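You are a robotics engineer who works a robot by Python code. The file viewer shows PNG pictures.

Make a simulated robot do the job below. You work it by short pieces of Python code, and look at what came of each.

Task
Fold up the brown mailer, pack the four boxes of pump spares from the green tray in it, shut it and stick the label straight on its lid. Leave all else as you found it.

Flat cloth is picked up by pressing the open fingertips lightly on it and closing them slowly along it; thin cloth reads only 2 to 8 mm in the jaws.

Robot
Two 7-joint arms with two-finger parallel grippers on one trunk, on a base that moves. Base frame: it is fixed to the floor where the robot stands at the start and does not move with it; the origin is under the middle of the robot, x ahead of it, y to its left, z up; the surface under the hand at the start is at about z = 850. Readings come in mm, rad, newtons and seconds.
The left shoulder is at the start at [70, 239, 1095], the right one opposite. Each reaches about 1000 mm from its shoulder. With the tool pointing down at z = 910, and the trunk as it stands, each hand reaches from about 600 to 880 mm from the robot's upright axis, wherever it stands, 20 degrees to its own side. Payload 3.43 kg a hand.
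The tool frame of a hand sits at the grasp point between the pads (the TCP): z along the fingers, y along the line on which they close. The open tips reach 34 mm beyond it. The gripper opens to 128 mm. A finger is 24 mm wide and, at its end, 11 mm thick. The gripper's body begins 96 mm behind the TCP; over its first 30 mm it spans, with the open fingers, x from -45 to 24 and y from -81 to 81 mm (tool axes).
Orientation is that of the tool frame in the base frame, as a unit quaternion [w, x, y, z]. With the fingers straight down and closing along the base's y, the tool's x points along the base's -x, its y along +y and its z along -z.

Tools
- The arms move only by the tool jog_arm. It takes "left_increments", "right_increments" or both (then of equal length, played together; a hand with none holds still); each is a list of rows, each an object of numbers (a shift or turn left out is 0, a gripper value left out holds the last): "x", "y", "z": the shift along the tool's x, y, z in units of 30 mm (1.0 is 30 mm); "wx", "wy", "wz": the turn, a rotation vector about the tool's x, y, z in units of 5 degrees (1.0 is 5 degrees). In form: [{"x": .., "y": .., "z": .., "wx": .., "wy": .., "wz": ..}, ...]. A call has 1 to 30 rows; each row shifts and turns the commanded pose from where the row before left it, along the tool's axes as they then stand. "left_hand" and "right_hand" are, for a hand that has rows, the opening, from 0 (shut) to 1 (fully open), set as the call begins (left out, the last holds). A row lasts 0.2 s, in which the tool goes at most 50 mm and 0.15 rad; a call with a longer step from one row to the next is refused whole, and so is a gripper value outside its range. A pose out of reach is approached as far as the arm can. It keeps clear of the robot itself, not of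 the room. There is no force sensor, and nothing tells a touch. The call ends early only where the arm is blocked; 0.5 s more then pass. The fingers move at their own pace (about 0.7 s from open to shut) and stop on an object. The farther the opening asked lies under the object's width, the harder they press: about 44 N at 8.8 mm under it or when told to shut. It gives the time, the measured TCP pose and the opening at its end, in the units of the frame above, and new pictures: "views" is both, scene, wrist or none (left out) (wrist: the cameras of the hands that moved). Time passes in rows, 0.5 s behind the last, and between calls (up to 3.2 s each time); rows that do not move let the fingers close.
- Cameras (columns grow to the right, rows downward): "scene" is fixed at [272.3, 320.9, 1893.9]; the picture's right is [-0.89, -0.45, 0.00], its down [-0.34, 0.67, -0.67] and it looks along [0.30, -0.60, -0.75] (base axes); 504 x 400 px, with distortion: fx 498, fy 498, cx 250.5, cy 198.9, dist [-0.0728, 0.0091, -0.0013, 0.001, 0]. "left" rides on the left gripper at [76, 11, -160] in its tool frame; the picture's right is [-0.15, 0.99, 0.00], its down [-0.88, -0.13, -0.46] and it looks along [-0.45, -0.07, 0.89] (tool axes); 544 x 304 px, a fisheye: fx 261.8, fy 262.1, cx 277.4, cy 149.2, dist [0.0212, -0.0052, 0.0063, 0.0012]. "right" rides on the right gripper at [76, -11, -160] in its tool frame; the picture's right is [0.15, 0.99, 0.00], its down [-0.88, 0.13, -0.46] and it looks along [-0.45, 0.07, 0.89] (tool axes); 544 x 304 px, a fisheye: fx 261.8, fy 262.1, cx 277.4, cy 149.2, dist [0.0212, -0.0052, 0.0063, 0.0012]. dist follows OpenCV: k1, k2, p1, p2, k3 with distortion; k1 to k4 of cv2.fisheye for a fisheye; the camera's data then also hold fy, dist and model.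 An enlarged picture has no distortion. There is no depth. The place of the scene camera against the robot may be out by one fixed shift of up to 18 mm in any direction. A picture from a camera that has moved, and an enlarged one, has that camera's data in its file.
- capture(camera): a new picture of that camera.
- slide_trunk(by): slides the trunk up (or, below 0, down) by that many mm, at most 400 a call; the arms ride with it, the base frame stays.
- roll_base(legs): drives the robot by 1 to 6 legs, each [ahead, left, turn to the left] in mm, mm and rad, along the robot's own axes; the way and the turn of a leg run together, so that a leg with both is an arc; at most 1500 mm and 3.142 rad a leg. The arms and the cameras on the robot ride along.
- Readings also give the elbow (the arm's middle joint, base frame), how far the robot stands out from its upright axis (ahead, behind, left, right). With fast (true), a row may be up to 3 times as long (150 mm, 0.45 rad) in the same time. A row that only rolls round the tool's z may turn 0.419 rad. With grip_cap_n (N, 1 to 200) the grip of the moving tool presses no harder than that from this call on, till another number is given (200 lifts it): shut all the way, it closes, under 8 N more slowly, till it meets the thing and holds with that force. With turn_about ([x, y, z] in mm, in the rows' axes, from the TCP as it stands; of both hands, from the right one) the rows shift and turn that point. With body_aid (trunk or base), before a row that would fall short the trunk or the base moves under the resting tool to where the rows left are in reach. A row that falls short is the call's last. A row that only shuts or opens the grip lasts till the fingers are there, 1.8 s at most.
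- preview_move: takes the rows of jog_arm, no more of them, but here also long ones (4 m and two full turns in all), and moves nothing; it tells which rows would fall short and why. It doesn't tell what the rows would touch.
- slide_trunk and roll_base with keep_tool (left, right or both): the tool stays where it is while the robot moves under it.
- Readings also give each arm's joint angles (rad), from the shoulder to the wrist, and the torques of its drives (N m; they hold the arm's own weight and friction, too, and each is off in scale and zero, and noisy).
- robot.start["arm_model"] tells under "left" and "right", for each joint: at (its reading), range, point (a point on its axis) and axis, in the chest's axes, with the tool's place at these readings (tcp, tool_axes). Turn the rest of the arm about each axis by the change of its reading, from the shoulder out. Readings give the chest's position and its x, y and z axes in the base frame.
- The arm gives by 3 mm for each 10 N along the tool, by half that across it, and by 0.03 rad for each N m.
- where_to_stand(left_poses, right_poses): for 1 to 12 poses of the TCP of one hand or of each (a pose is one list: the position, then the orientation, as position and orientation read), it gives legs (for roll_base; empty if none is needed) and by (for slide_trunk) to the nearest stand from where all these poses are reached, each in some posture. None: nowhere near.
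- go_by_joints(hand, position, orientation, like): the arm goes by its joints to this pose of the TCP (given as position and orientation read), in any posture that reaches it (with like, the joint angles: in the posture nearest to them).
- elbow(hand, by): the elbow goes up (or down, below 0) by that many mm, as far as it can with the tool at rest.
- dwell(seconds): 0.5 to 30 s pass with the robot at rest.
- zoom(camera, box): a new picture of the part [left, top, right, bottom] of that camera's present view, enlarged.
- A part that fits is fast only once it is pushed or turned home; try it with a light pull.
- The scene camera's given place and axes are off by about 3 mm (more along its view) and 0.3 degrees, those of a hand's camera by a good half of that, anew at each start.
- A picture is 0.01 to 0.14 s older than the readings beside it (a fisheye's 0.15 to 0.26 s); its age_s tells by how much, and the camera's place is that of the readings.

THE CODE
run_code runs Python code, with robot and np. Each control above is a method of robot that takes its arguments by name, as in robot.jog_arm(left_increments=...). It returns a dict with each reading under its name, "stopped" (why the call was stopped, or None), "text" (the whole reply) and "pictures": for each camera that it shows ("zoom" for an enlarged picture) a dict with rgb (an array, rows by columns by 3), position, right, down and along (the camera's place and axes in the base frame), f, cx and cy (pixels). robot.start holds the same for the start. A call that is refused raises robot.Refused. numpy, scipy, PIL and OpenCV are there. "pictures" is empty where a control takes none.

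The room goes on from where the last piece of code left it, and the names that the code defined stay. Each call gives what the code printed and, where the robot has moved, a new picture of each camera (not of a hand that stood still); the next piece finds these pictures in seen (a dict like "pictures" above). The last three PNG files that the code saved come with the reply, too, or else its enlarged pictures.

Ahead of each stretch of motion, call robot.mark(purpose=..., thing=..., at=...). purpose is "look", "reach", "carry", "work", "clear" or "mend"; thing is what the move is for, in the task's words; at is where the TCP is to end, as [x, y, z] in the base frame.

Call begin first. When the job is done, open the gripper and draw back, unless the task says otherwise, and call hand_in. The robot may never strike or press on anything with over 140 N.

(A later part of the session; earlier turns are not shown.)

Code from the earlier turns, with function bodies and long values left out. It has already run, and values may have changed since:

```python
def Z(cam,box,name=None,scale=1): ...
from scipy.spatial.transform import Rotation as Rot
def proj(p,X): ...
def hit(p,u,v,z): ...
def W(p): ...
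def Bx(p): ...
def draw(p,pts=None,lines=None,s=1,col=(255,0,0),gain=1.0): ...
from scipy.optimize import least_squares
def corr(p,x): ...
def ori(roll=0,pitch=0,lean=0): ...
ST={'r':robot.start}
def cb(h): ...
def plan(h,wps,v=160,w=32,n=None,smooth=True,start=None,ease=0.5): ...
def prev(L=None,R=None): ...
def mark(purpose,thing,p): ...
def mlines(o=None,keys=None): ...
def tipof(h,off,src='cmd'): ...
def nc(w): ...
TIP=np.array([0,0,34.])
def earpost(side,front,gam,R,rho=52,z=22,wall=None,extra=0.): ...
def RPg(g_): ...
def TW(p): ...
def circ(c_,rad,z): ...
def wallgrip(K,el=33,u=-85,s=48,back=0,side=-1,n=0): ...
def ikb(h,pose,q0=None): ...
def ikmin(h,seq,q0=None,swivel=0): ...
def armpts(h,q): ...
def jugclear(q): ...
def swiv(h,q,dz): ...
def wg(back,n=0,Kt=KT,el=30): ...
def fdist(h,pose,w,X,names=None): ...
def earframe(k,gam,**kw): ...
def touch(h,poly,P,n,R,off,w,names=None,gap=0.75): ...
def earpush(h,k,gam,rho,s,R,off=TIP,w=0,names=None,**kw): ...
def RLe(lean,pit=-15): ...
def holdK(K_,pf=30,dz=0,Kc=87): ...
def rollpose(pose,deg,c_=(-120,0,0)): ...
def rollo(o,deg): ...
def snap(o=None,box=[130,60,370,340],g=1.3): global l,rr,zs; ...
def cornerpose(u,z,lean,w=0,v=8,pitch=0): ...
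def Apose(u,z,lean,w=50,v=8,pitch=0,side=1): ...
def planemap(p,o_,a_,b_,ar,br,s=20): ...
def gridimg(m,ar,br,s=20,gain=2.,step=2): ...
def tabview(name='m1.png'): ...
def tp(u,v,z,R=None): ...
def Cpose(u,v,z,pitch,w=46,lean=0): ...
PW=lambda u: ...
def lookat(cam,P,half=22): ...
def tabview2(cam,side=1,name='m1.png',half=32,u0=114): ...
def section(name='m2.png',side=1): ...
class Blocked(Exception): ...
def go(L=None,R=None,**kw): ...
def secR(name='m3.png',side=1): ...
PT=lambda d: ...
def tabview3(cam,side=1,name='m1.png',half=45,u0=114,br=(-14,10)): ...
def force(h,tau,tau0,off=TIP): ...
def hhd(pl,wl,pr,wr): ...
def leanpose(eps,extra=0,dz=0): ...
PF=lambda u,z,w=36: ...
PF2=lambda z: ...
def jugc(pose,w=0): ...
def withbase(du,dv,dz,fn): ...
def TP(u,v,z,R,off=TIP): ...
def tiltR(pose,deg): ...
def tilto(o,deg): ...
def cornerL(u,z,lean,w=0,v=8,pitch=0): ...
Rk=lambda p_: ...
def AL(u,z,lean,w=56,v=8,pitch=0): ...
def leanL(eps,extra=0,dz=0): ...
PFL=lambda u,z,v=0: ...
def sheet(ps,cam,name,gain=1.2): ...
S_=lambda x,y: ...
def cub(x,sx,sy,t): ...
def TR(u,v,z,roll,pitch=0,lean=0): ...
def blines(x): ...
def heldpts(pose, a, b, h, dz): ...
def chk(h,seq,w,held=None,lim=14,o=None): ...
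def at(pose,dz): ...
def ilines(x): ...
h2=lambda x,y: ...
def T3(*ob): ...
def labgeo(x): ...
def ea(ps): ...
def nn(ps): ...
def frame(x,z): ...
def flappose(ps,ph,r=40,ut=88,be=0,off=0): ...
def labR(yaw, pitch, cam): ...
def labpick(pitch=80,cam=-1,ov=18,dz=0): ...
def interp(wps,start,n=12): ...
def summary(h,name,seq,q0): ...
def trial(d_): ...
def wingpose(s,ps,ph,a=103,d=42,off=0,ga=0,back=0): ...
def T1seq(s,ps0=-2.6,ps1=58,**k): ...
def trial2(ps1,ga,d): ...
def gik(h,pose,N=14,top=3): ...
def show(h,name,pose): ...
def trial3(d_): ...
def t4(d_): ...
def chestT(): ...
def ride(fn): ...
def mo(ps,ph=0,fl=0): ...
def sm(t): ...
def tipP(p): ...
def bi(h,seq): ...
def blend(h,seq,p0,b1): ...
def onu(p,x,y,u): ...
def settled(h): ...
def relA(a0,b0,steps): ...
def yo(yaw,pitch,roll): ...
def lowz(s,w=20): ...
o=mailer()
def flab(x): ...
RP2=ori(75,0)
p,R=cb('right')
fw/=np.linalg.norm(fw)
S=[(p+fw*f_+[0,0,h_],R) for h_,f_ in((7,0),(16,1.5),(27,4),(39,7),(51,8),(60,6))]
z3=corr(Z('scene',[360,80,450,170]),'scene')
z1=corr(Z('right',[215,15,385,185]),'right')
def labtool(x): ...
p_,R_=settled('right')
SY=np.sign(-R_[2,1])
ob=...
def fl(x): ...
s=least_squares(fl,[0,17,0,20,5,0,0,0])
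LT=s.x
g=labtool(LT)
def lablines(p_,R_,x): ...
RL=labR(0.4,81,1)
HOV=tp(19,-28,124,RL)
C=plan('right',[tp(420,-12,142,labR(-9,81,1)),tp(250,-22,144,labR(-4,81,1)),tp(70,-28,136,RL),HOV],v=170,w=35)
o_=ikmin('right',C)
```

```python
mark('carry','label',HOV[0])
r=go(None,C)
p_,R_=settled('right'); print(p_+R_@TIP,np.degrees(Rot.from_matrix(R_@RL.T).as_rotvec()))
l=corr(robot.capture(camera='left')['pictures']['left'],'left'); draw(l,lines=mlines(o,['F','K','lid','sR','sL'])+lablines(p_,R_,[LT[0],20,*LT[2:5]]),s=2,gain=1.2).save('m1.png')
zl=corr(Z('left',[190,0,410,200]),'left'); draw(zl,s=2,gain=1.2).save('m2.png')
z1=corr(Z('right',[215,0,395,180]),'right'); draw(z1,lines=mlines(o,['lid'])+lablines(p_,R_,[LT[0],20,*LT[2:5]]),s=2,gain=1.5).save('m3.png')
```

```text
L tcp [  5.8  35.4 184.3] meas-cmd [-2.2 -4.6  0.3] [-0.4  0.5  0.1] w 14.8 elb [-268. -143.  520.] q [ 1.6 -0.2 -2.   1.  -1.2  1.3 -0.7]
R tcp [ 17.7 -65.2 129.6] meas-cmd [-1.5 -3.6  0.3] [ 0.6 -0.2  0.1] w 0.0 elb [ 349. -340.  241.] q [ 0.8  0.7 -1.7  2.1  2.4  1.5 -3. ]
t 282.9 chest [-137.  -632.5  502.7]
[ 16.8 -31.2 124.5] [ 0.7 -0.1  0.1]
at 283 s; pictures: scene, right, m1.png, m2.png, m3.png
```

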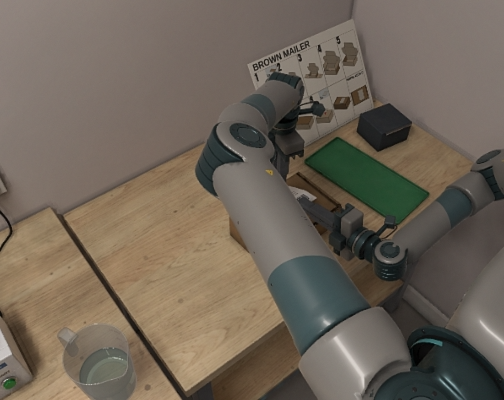

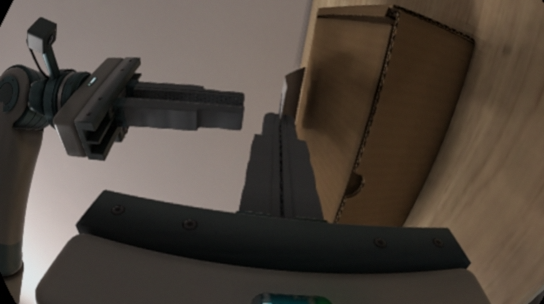

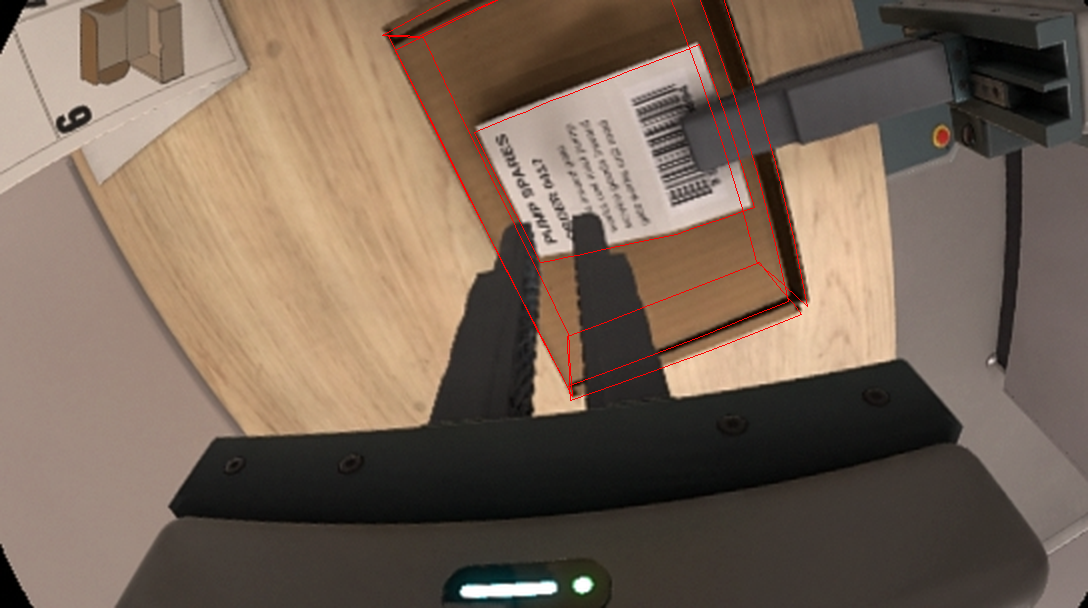

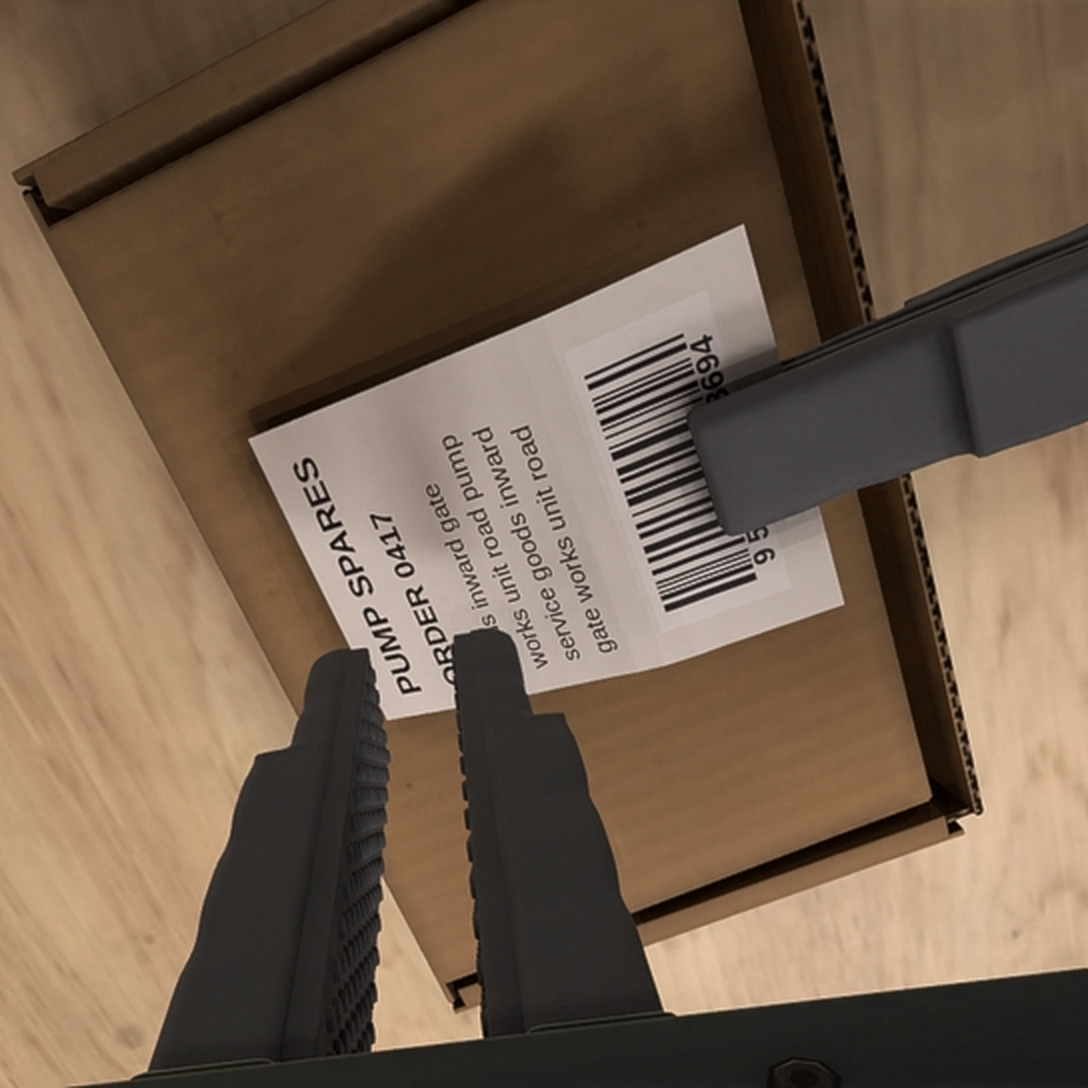

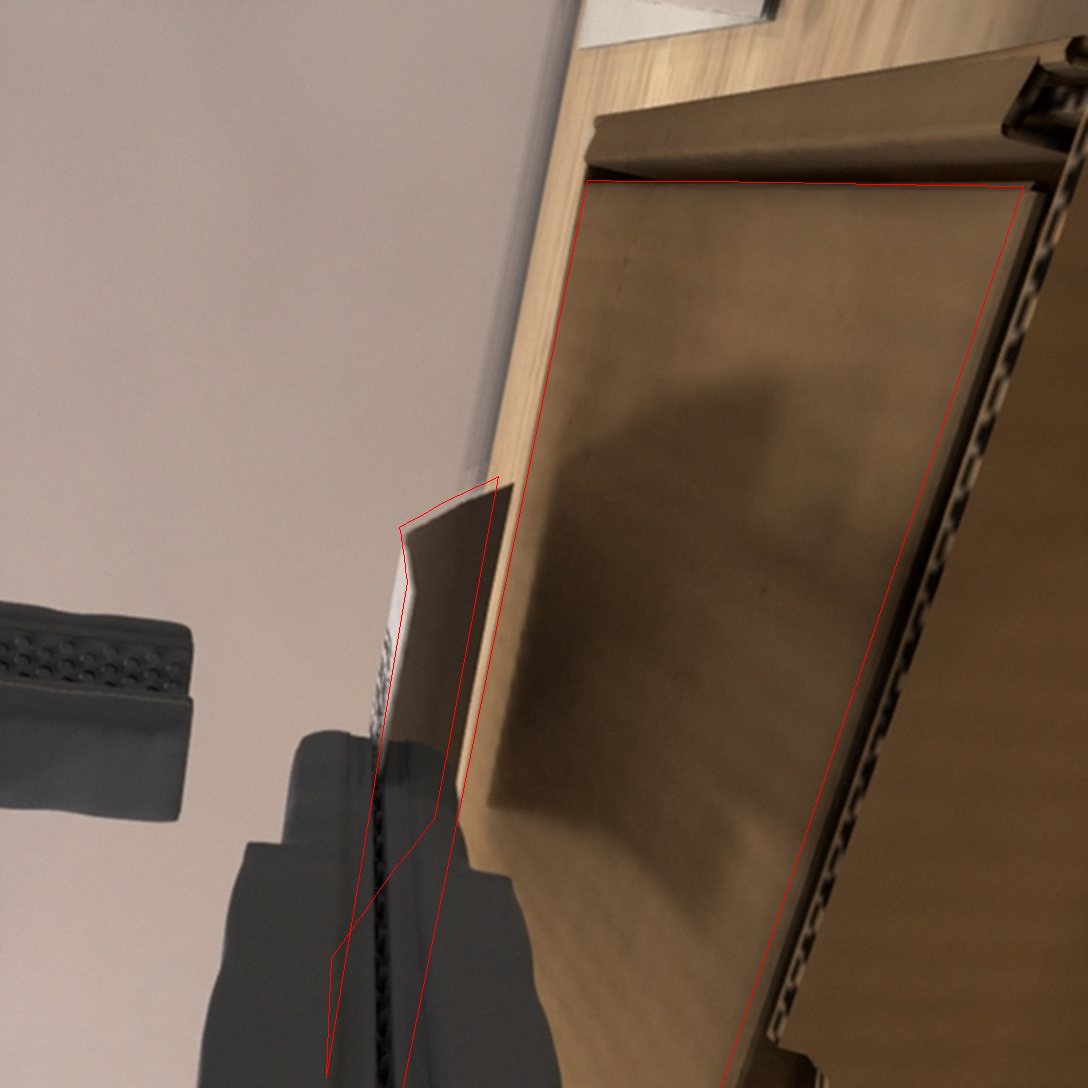

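```python
def hb(p,x,y,z): return Bx(hit(p,*h2(x,y),W([0,0,z])[2]))
def ang(a,b): d=a-b; return np.degrees(np.arctan2(d[1],d[0]))
rR,rL=hb(zl,25,192,78.3),hb(zl,454,1004,78.3); fR,fL=hb(zl,741,10,76),hb(zl,932,803,76)
print('rear',rR,rL,ang(rR,rL),'front',fR,fL,ang(fR,fL))
for zf in(84,87):
    a,b=hb(zl,249,438,zf),hb(zl,388,720,zf); print('far',a,b,ang(a,b),np.linalg.norm(a-b))
a,b=hb(zl,744,224,127),hb(zl,845,604,127); print('near',a,b,ang(a,b),np.linalg.norm(a-b))
print('lid sides',hb(zl,48,230,78.5),hb(zl,932,803,76))
```

```text
rear [119.2  76.3  78.3] [-116.1   75.    78.3] 0.32566472631953186 front [ 89.7 -72.9  76. ] [-107.   -73.4   76. ] 0.15628440201948446
far [56.3 54.8 84. ] [-20.2  54.1  84. ] 0.49323509256486403 76.54444603322729
far [56.5 54.2 87. ] [-19.1  53.6  87. ] 0.4932350925649571 75.65469234547012
near [ 57.2 -50.  127. ] [-18.  -50.6 127. ] 0.5144232945362918 75.27896387047004
lid sides [111.2  75.6  78.5] [-107.   -73.4   76. ]
at 283 s; pictures: none, as the robot has not moved
```

```python
RL2=labR(0.2,81,1)
S=[tp(21,-25.5,120,RL2),tp(21.5,-24.8,115,RL2),tp(21.5,-28,107,RL2),tp(21.5,-30.2,99,RL2),tp(21.5,-31,93.5,RL2)]
HL2=tp(23.5,43.5,108,RP2)
mark('carry','label',S[-1][0])
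r=go(plan('left',[HL2],n=5),S)
p_,R_=settled('right'); print(p_+R_@TIP,tipof('left',TIP,'m'))
zl=corr(Z('left',[190,0,450,230]),'left'); draw(zl,s=2,gain=1.3).save('m1.png')
z1=corr(Z('right',[215,10,375,170]),'right'); draw(z1,s=2,gain=1.7).save('m2.png')
```

```text
L tcp [ 21.2  41.  141.6] meas-cmd [-2.3 -2.5 -0.4] [-0.5  0.5  0.1] w 14.8 elb [-242. -154.  483.] q [ 1.6 -0.2 -2.   0.8 -1.3  1.2 -0.8]
R tcp [ 21.9 -68.5  98.7] meas-cmd [ 0.3 -3.9 -0.1] [ 0.6 -0.2  0.3] w 0.0 elb [ 344. -346.  229.] q [ 0.7  0.7 -1.7  2.   2.4  1.5 -3. ]
t 284.3 chest [-136.9 -632.5  502.7]
[ 20.2 -32.7  94.3] [ 21.   40.7 107.6]
at 284 s; pictures: scene, right, left, m1.png, m2.png
```

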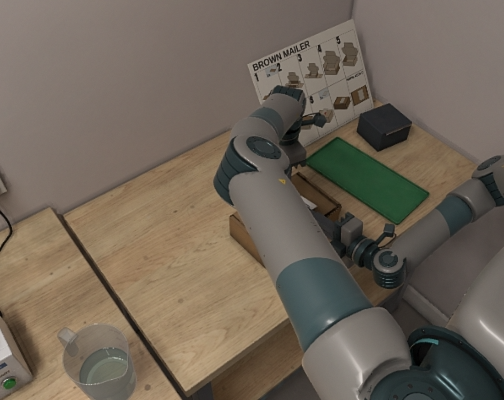

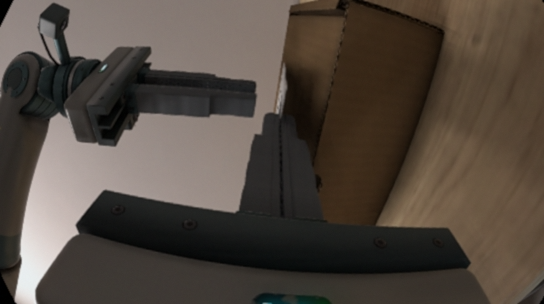

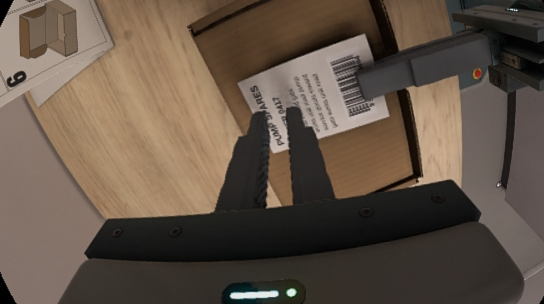

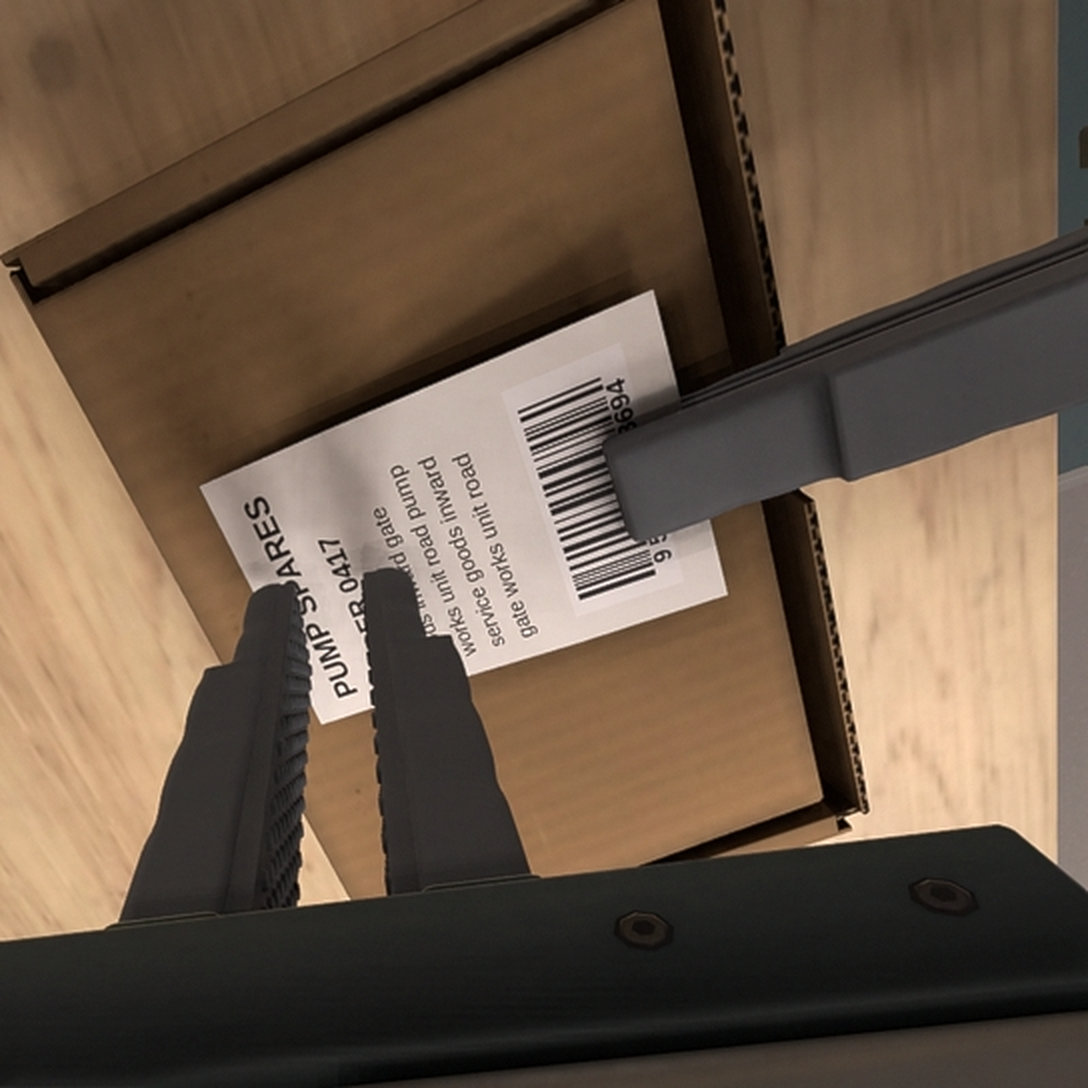

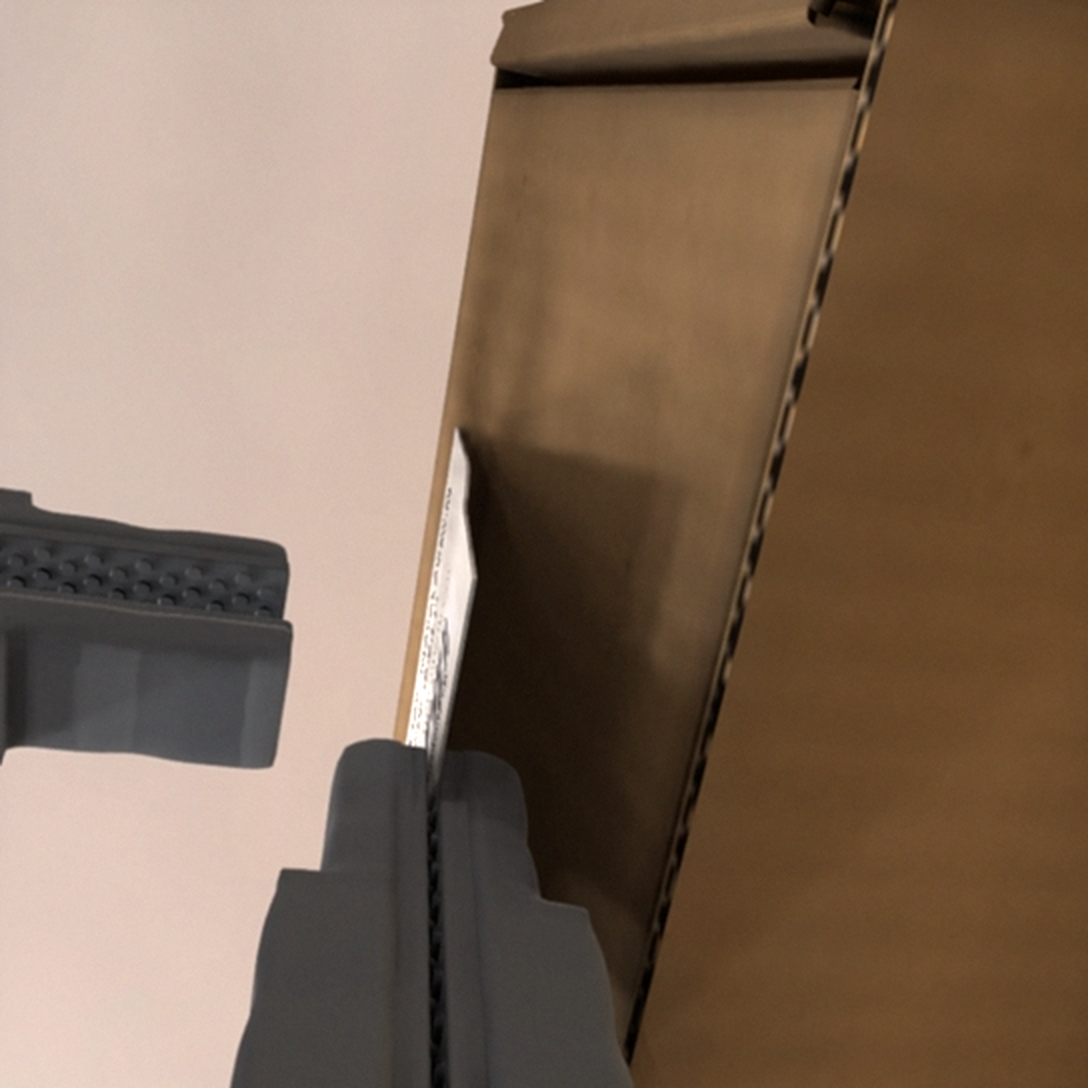

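```python
a,b=hb(zl,201,487,78.6),hb(zl,323,723,78.6); print('far',a,b,ang(a,b)); rR,rL=hb(zl,11,274,78.3),hb(zl,345,893,78.3); print('rear',rR,rL,ang(rR,rL))
tauL0=np.array(ST['r']['left_joint torques'])
S=[tp(23.5,43.5,z_,RP2) for z_ in(97,86,80,76.5,74.5)]
mark('work','label',S[-1][0])
r=go(S,None,lw=0)
print(tipof('left',TIP,'m'),force('left',r['left_joint torques'],tauL0))
p,R=cb('right'); S=[(p,R)]+plan('right',[(p-R[:,2]*30+[0,0,1],R),(p-R[:,2]*62+[0,0,6],R)],n=4)
mark('clear','label',S[-1][0])
r=go(None,S,rw=6)
zl=corr(Z('left',[190,0,450,230]),'left'); draw(zl,s=2,gain=1.3).save('m1.png')
z1=corr(Z('right',[215,10,375,170]),'right'); draw(z1,s=2,gain=1.7).save('m2.png')
```

```text
far [57.6 59.9 78.6] [-17.4  59.   78.6] 0.6958842464594256
rear [118.   77.4  78.3] [-77.9  77.9  78.3] -0.1469812939515899
L tcp [ 19.3  40.4 113.2] meas-cmd [-4.2 -3.1  4.7] [-0.5  0.5  0.6] w 0.0 elb [-233. -159.  458.] q [ 1.5 -0.2 -2.   0.8 -1.3  1.2 -0.8]
R tcp [ 21.9 -68.   99. ] meas-cmd [ 0.3 -3.4  0.2] [ 0.6 -0.1  0.4] w 0.0 elb [ 344. -346.  229.] q [ 0.7  0.7 -1.7  2.   2.4  1.5 -3. ]
t 285.5 chest [-137.7 -632.   502. ]
[19.  40.1 79.2] (array([  1.9,   1.2, -13.5]), array([-0.1,  0.5,  0.5,  0.3,  0.2, -0.3, -0.1]))
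L tcp [ 19.4  40.5 113.2] meas-cmd [-4.1 -3.   4.7] [-0.4  0.5  0.7] w 0.0 elb [-232. -156.  460.] q [ 1.5 -0.2 -2.   0.8 -1.3  1.2 -0.8]
R tcp [  21.3 -129.1  114.5] meas-cmd [-0.5 -3.3 -0. ] [ 0.2 -0.5  0.3] w 6.0 elb [ 352. -367.  223.] q [ 0.7  0.7 -1.7  2.2  2.3  1.6 -3. ]
t 287.9 chest [-138.4 -633.6  501.3]
at 288 s; pictures: scene, right, left, m1.png, m2.png
```

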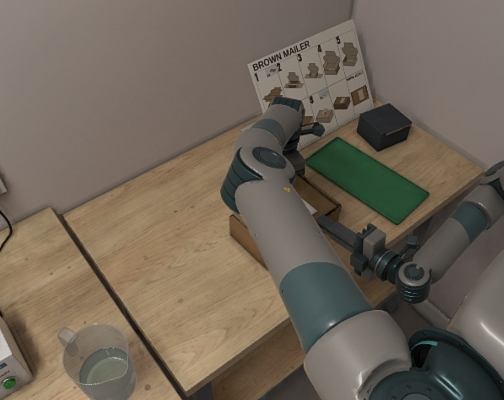

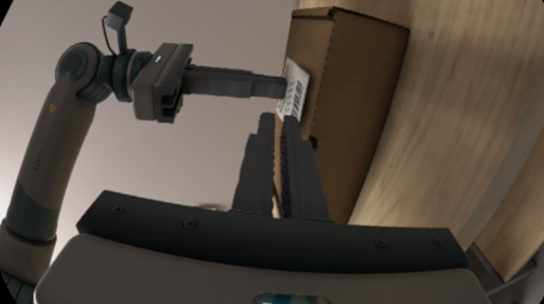

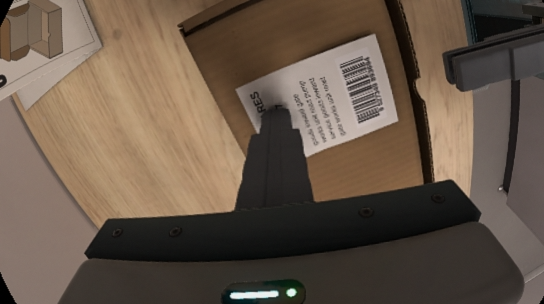

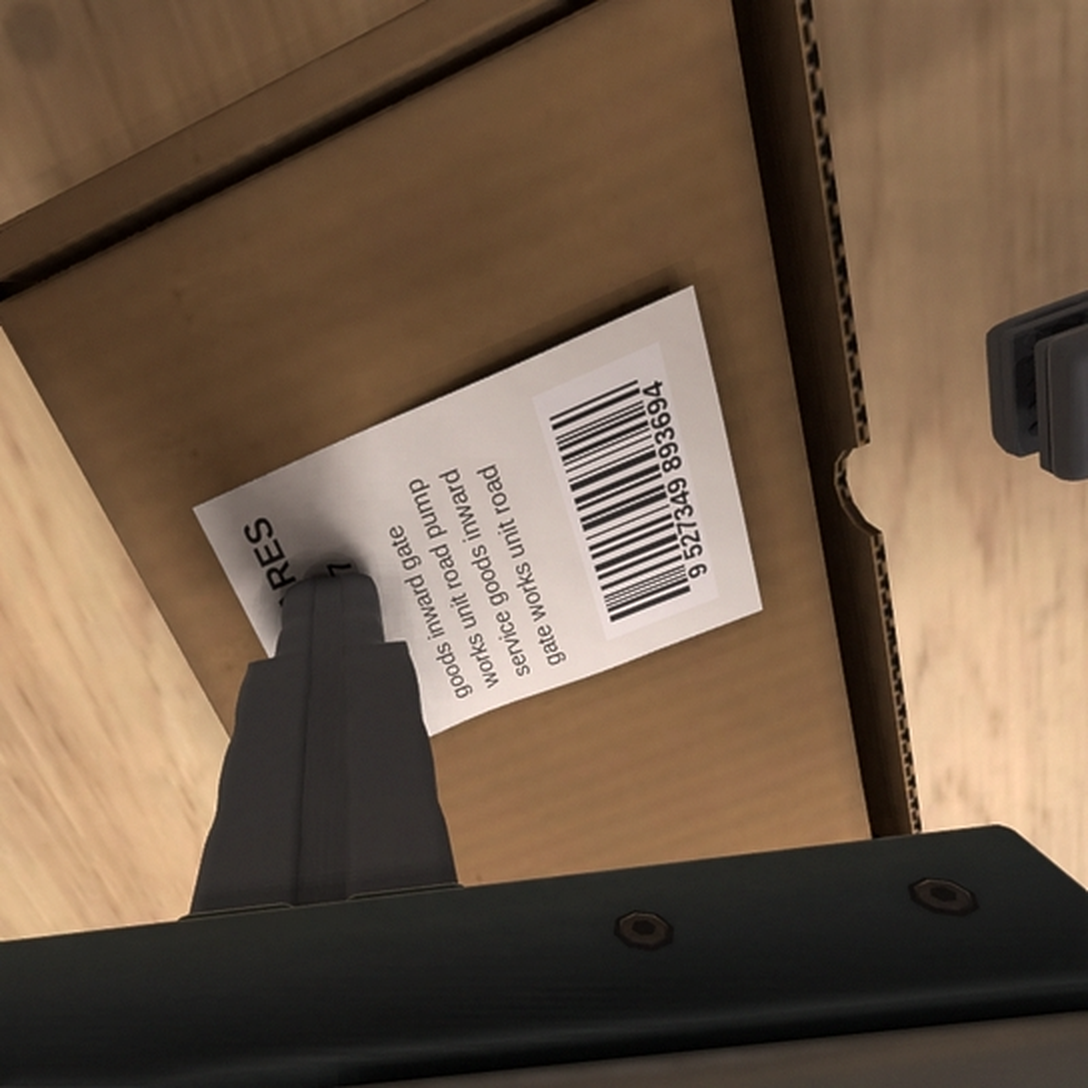

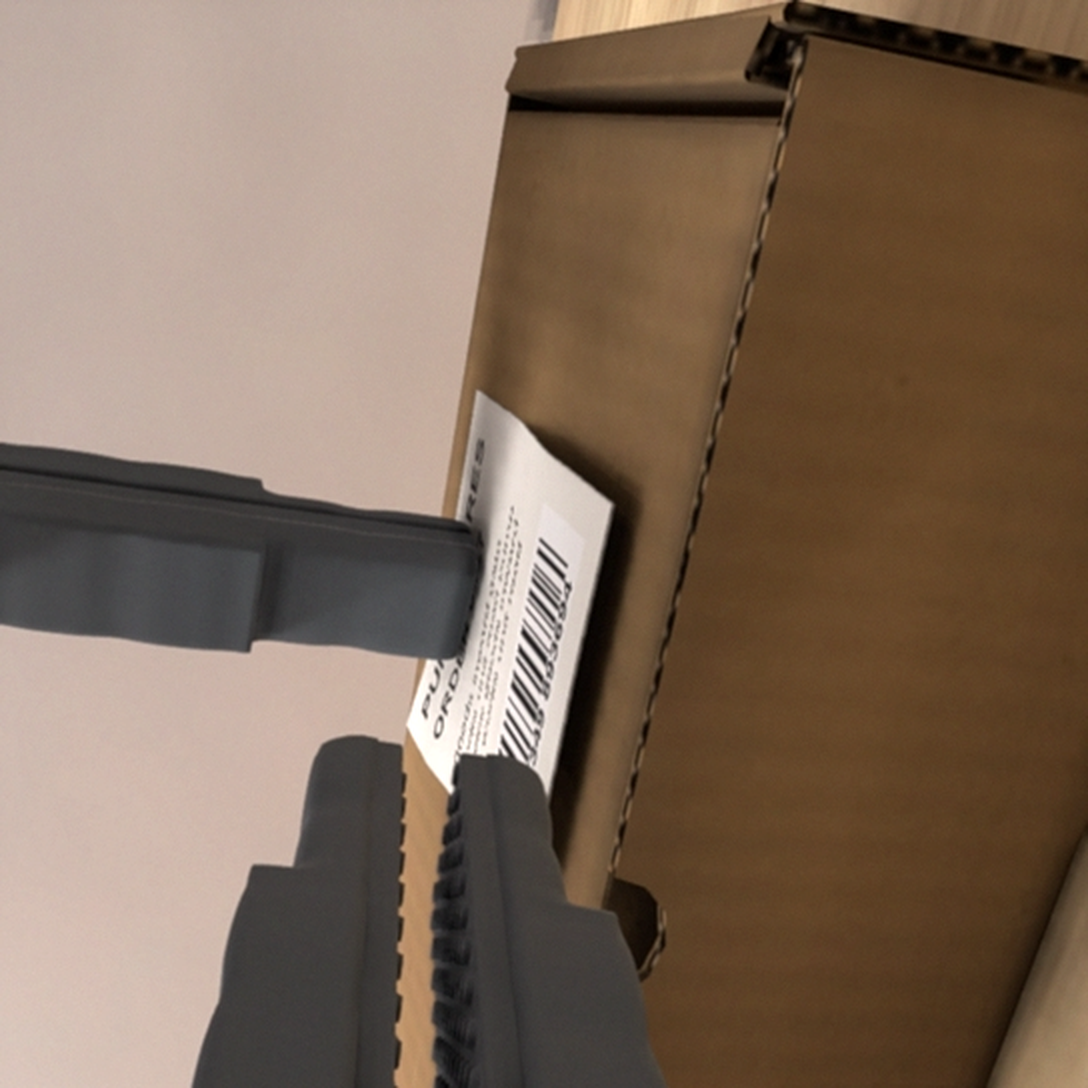

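```python
def dab(v0,v1,z1_): return [tp(24,v0,84,RP2),tp(24.5,v0*.7+v1*.3,92,RP2),tp(24.5,v0*.15+v1*.85,91,RP2),tp(24.5,v1,84,RP2),tp(24.5,v1,77.5,RP2),tp(24.5,v1,z1_,RP2),tp(24.5,v1,z1_,RP2),tp(24.5,v1,z1_,RP2)]
S1=dab(43.5,5.5,73.0); S2=dab(5.5,-33,72.0)
print(min(hhd(a,0,cb('right'),6) for a in S1+S2))
mark('work','label',S1[-1][0]); r=go(S1,None)
print(tipof('left',TIP,'m'),force('left',r['left_joint torques'],tauL0))
z1=corr(Z('right',[245,40,345,140]),'right'); draw(z1,s=2,gain=1.7).save('m1.png')
mark('work','label',S2[-1][0]); r=go(S2,None)
print(tipof('left',TIP,'m'),force('left',r['left_joint torques'],tauL0))
z1=corr(Z('right',[245,40,345,140]),'right'); draw(z1,s=2,gain=1.7).save('m2.png')
zl=corr(Z('left',[110,0,390,260]),'left'); draw(zl,s=2,gain=1.3).save('m3.png')
```

```text
(37.9, ('f+1', 'f-0'))
L tcp [ 24.5   1.7 111.9] meas-cmd [-0.  -3.8  4.9] [-0.3  0.4  0.7] w 0.0 elb [-251. -149.  479.] q [ 1.6 -0.2 -2.1  1.  -1.3  1.2 -0.6]
R tcp [  21.4 -129.   114.2] meas-cmd [-0.5 -3.2 -0.3] [ 0.2 -0.5  0.3] w 6.0 elb [ 354. -367.  223.] q [ 0.7  0.7 -1.7  2.2  2.3  1.6 -3. ]
t 289.6 chest [-138.4 -633.3  501.5]
[24.3  1.5 77.9] (array([ -2.4,  -3.1, -10.1]), array([ 0.2, -0.6, -0.6, -0.5,  0.1,  0.4, -0.1]))
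L tcp [ 21.1 -36.  111.6] meas-cmd [-3.4 -3.   5.6] [-0.4  0.6  0.7] w 0.0 elb [-267. -145.  494.] q [ 1.6 -0.2 -2.1  1.2 -1.3  1.1 -0.5]
R tcp [  20.9 -129.5  114.4] meas-cmd [-0.9 -3.7 -0.1] [ 0.2 -0.5  0.3] w 6.0 elb [ 354. -367.  223.] q [ 0.7  0.7 -1.7  2.2  2.3  1.6 -3. ]
t 291.3 chest [-138.9 -634.5  502.9]
[ 20.7 -36.2  77.6] (array([  2.8,   1. , -15.6]), array([ 1. , -1.2, -1.7,  0.1,  0.1, -0.3, -0.1]))
at 291 s; pictures: scene, left, m1.png, m2.png, m3.png
```

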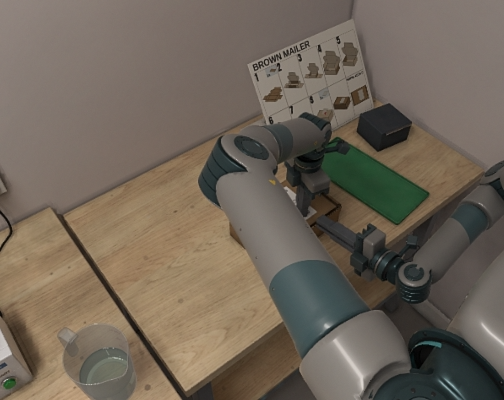

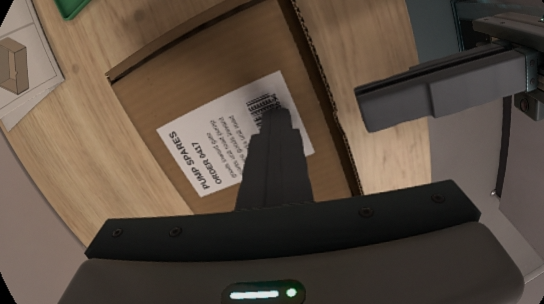

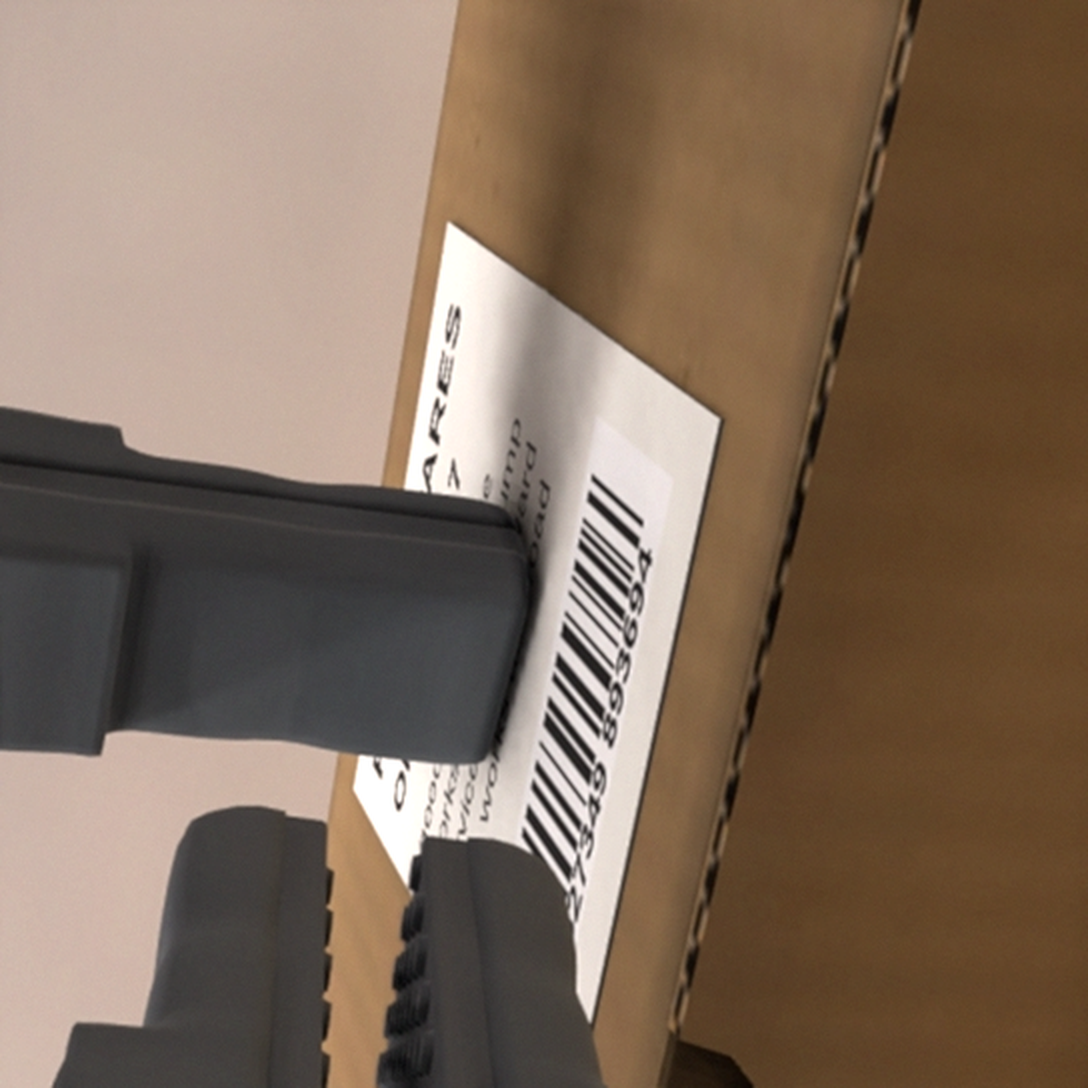

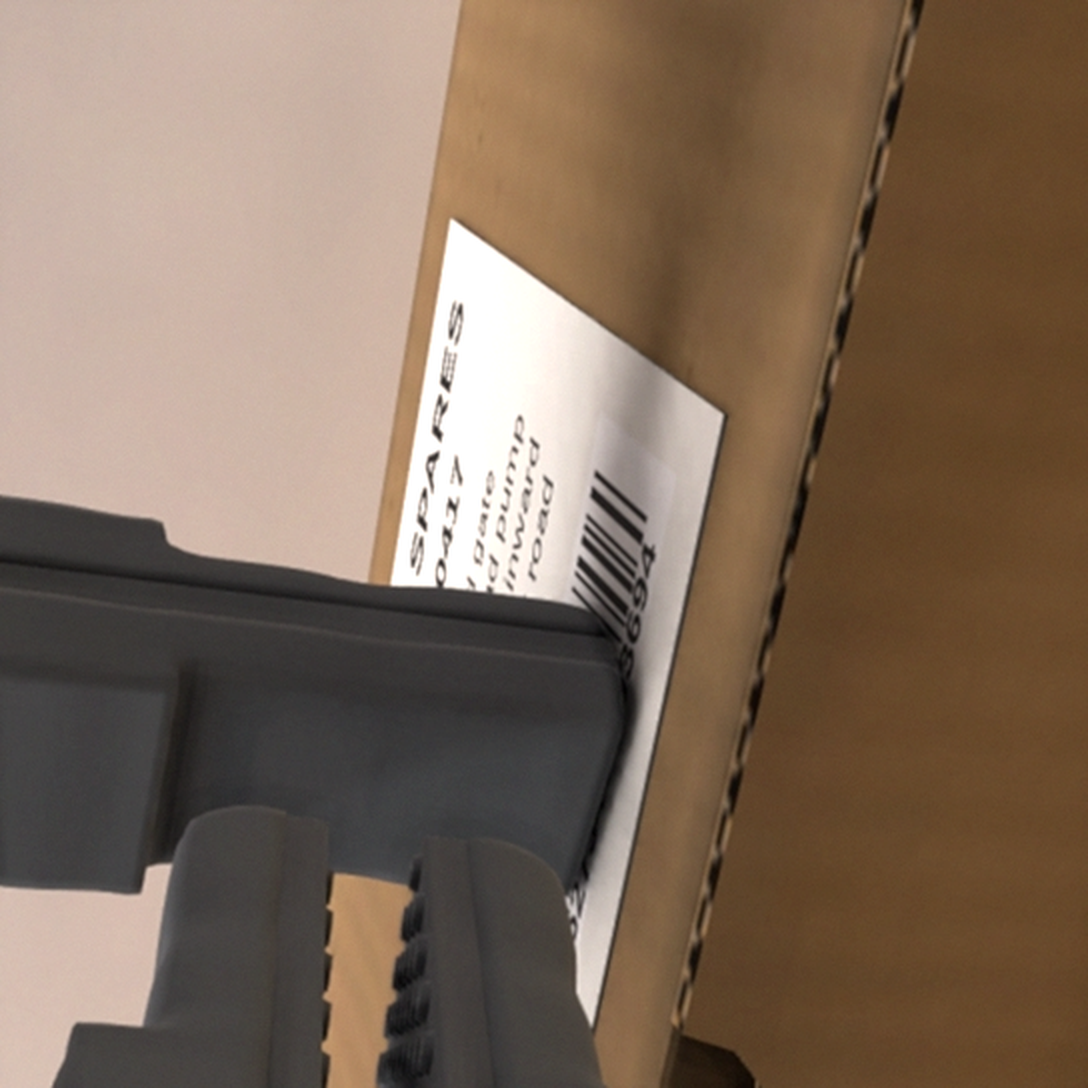

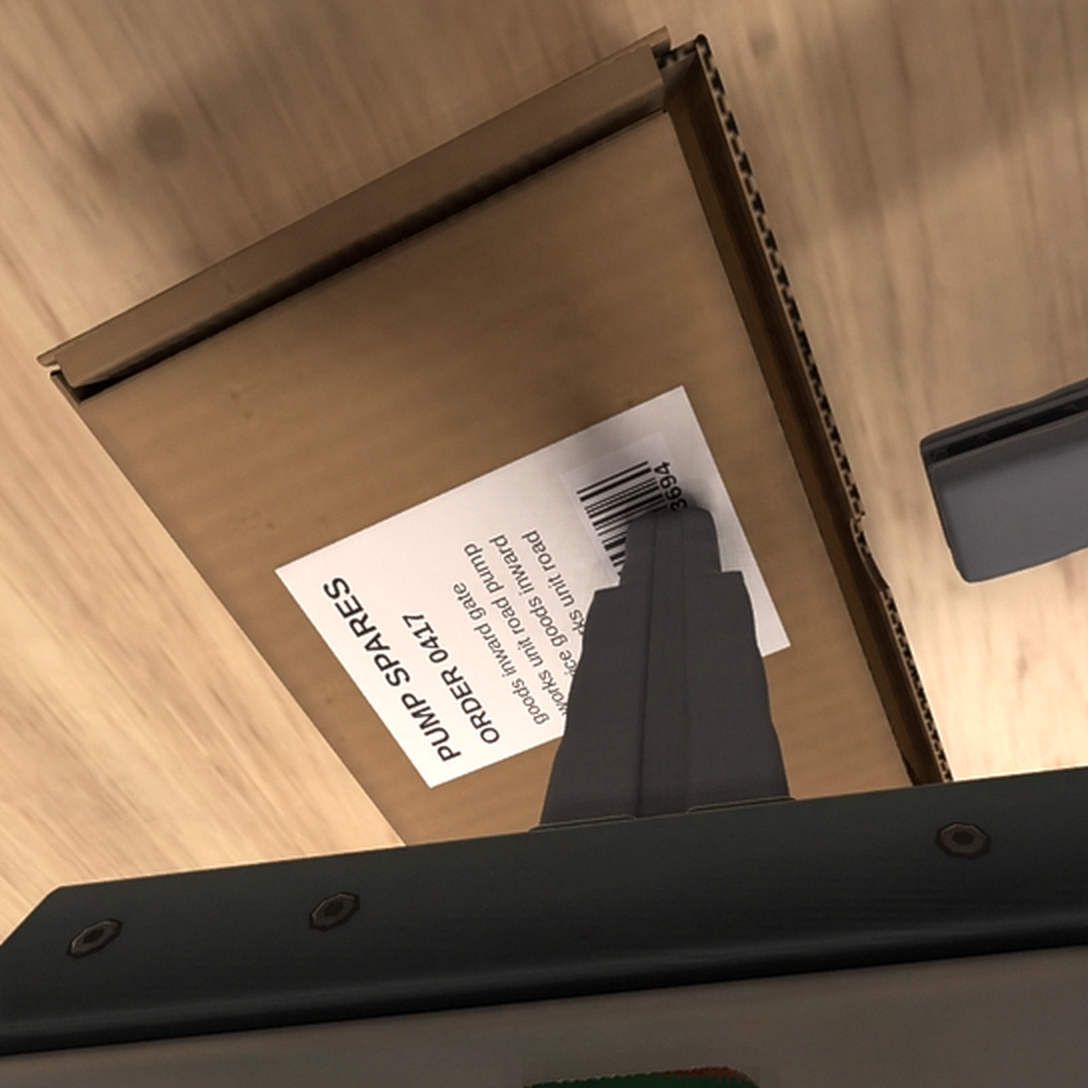

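```python
L1=[tp(24,-33,82,RP2),tp(22,-31,105,RP2),tp(5,-26,135,RP2)]
L2=plan('left',[tp(-110,-15,185,RP2),tp(-270,-20,200,ori(68))],start=L1[-1],v=200)
p,R=cb('right'); R1=[(p+[4,-3,3],R),(p+[22,-9,12],R),(p+[50,-14,24],R)]
R2=plan('right',[tp(230,-125,180,labR(0,72,1))],start=R1[-1],n=len(L2))
print(min(hhd(a,100,b,100) for a,b in zip(L2,R2)),[round(lowz(s,100)) for s in R2],min(jugclear(q) for q,e in ikmin('left',L1+L2)))
if prev(L1+L2,R1+R2):
    mark('clear','mailer',L2[-1][0])
    r=go(L1,R1); r=go(L2,R2,lw=100,rw=100)
    print(r['stands out'])
    zs=corr(Z('scene',[215,160,355,290]),'scene'); draw(zs,s=2,gain=1.5).save('m1.png')
    l=corr(robot.capture(camera='left')['pictures']['left'],'left'); draw(l,s=2,gain=1.2).save('m2.png')
    rr=corr(robot.capture(camera='right')['pictures']['right'],'right'); draw(rr,s=2,gain=1.4).save('m3.png')
```

```text
(82.3, ('f+1', 'f-0')) [76, 82, 88, 94, 100, 106, 113, 119, 122] 287
preview: every row is in reach
L tcp [  3.7 -28.  169.2] meas-cmd [-1.3 -2.   0.2] [-0.6  0.5  0.7] w 0.0 elb [-292. -140.  531.] q [ 1.7 -0.1 -2.   1.3 -1.3  1.2 -0.5]
R tcp [  72.1 -141.9  138.3] meas-cmd [ 0.3 -2.1 -0.2] [ 0.2 -0.5  0.3] w 6.0 elb [ 400. -393.  255.] q [ 0.7  0.8 -1.8  2.3  2.3  1.6 -3. ]
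t 293.0 chest [-138.7 -631.9  501.3]
L tcp [-272.5  -25.1  235.1] meas-cmd [-2.5 -5.1  1.1] [-0.3  0.3  0.3] w 100.4 elb [-549. -177.  604.] q [ 1.9  0.5 -2.1  1.8 -1.4  1.2 -0.8]
R tcp [ 230.1 -161.5  191.3] meas-cmd [ 0.1 -4.2  0.8] [ 0.5 -0.4  0.3] w 99.6 elb [ 513. -501.  408.] q [ 0.8  1.3 -1.7  2.5  2.5  1.2 -2.9]
t 295.6 chest [-137.8 -633.   501.7]
[678.0, 299.0, 503.0, 723.0]
at 296 s; pictures: scene, right, left, m1.png, m2.png, m3.png
```

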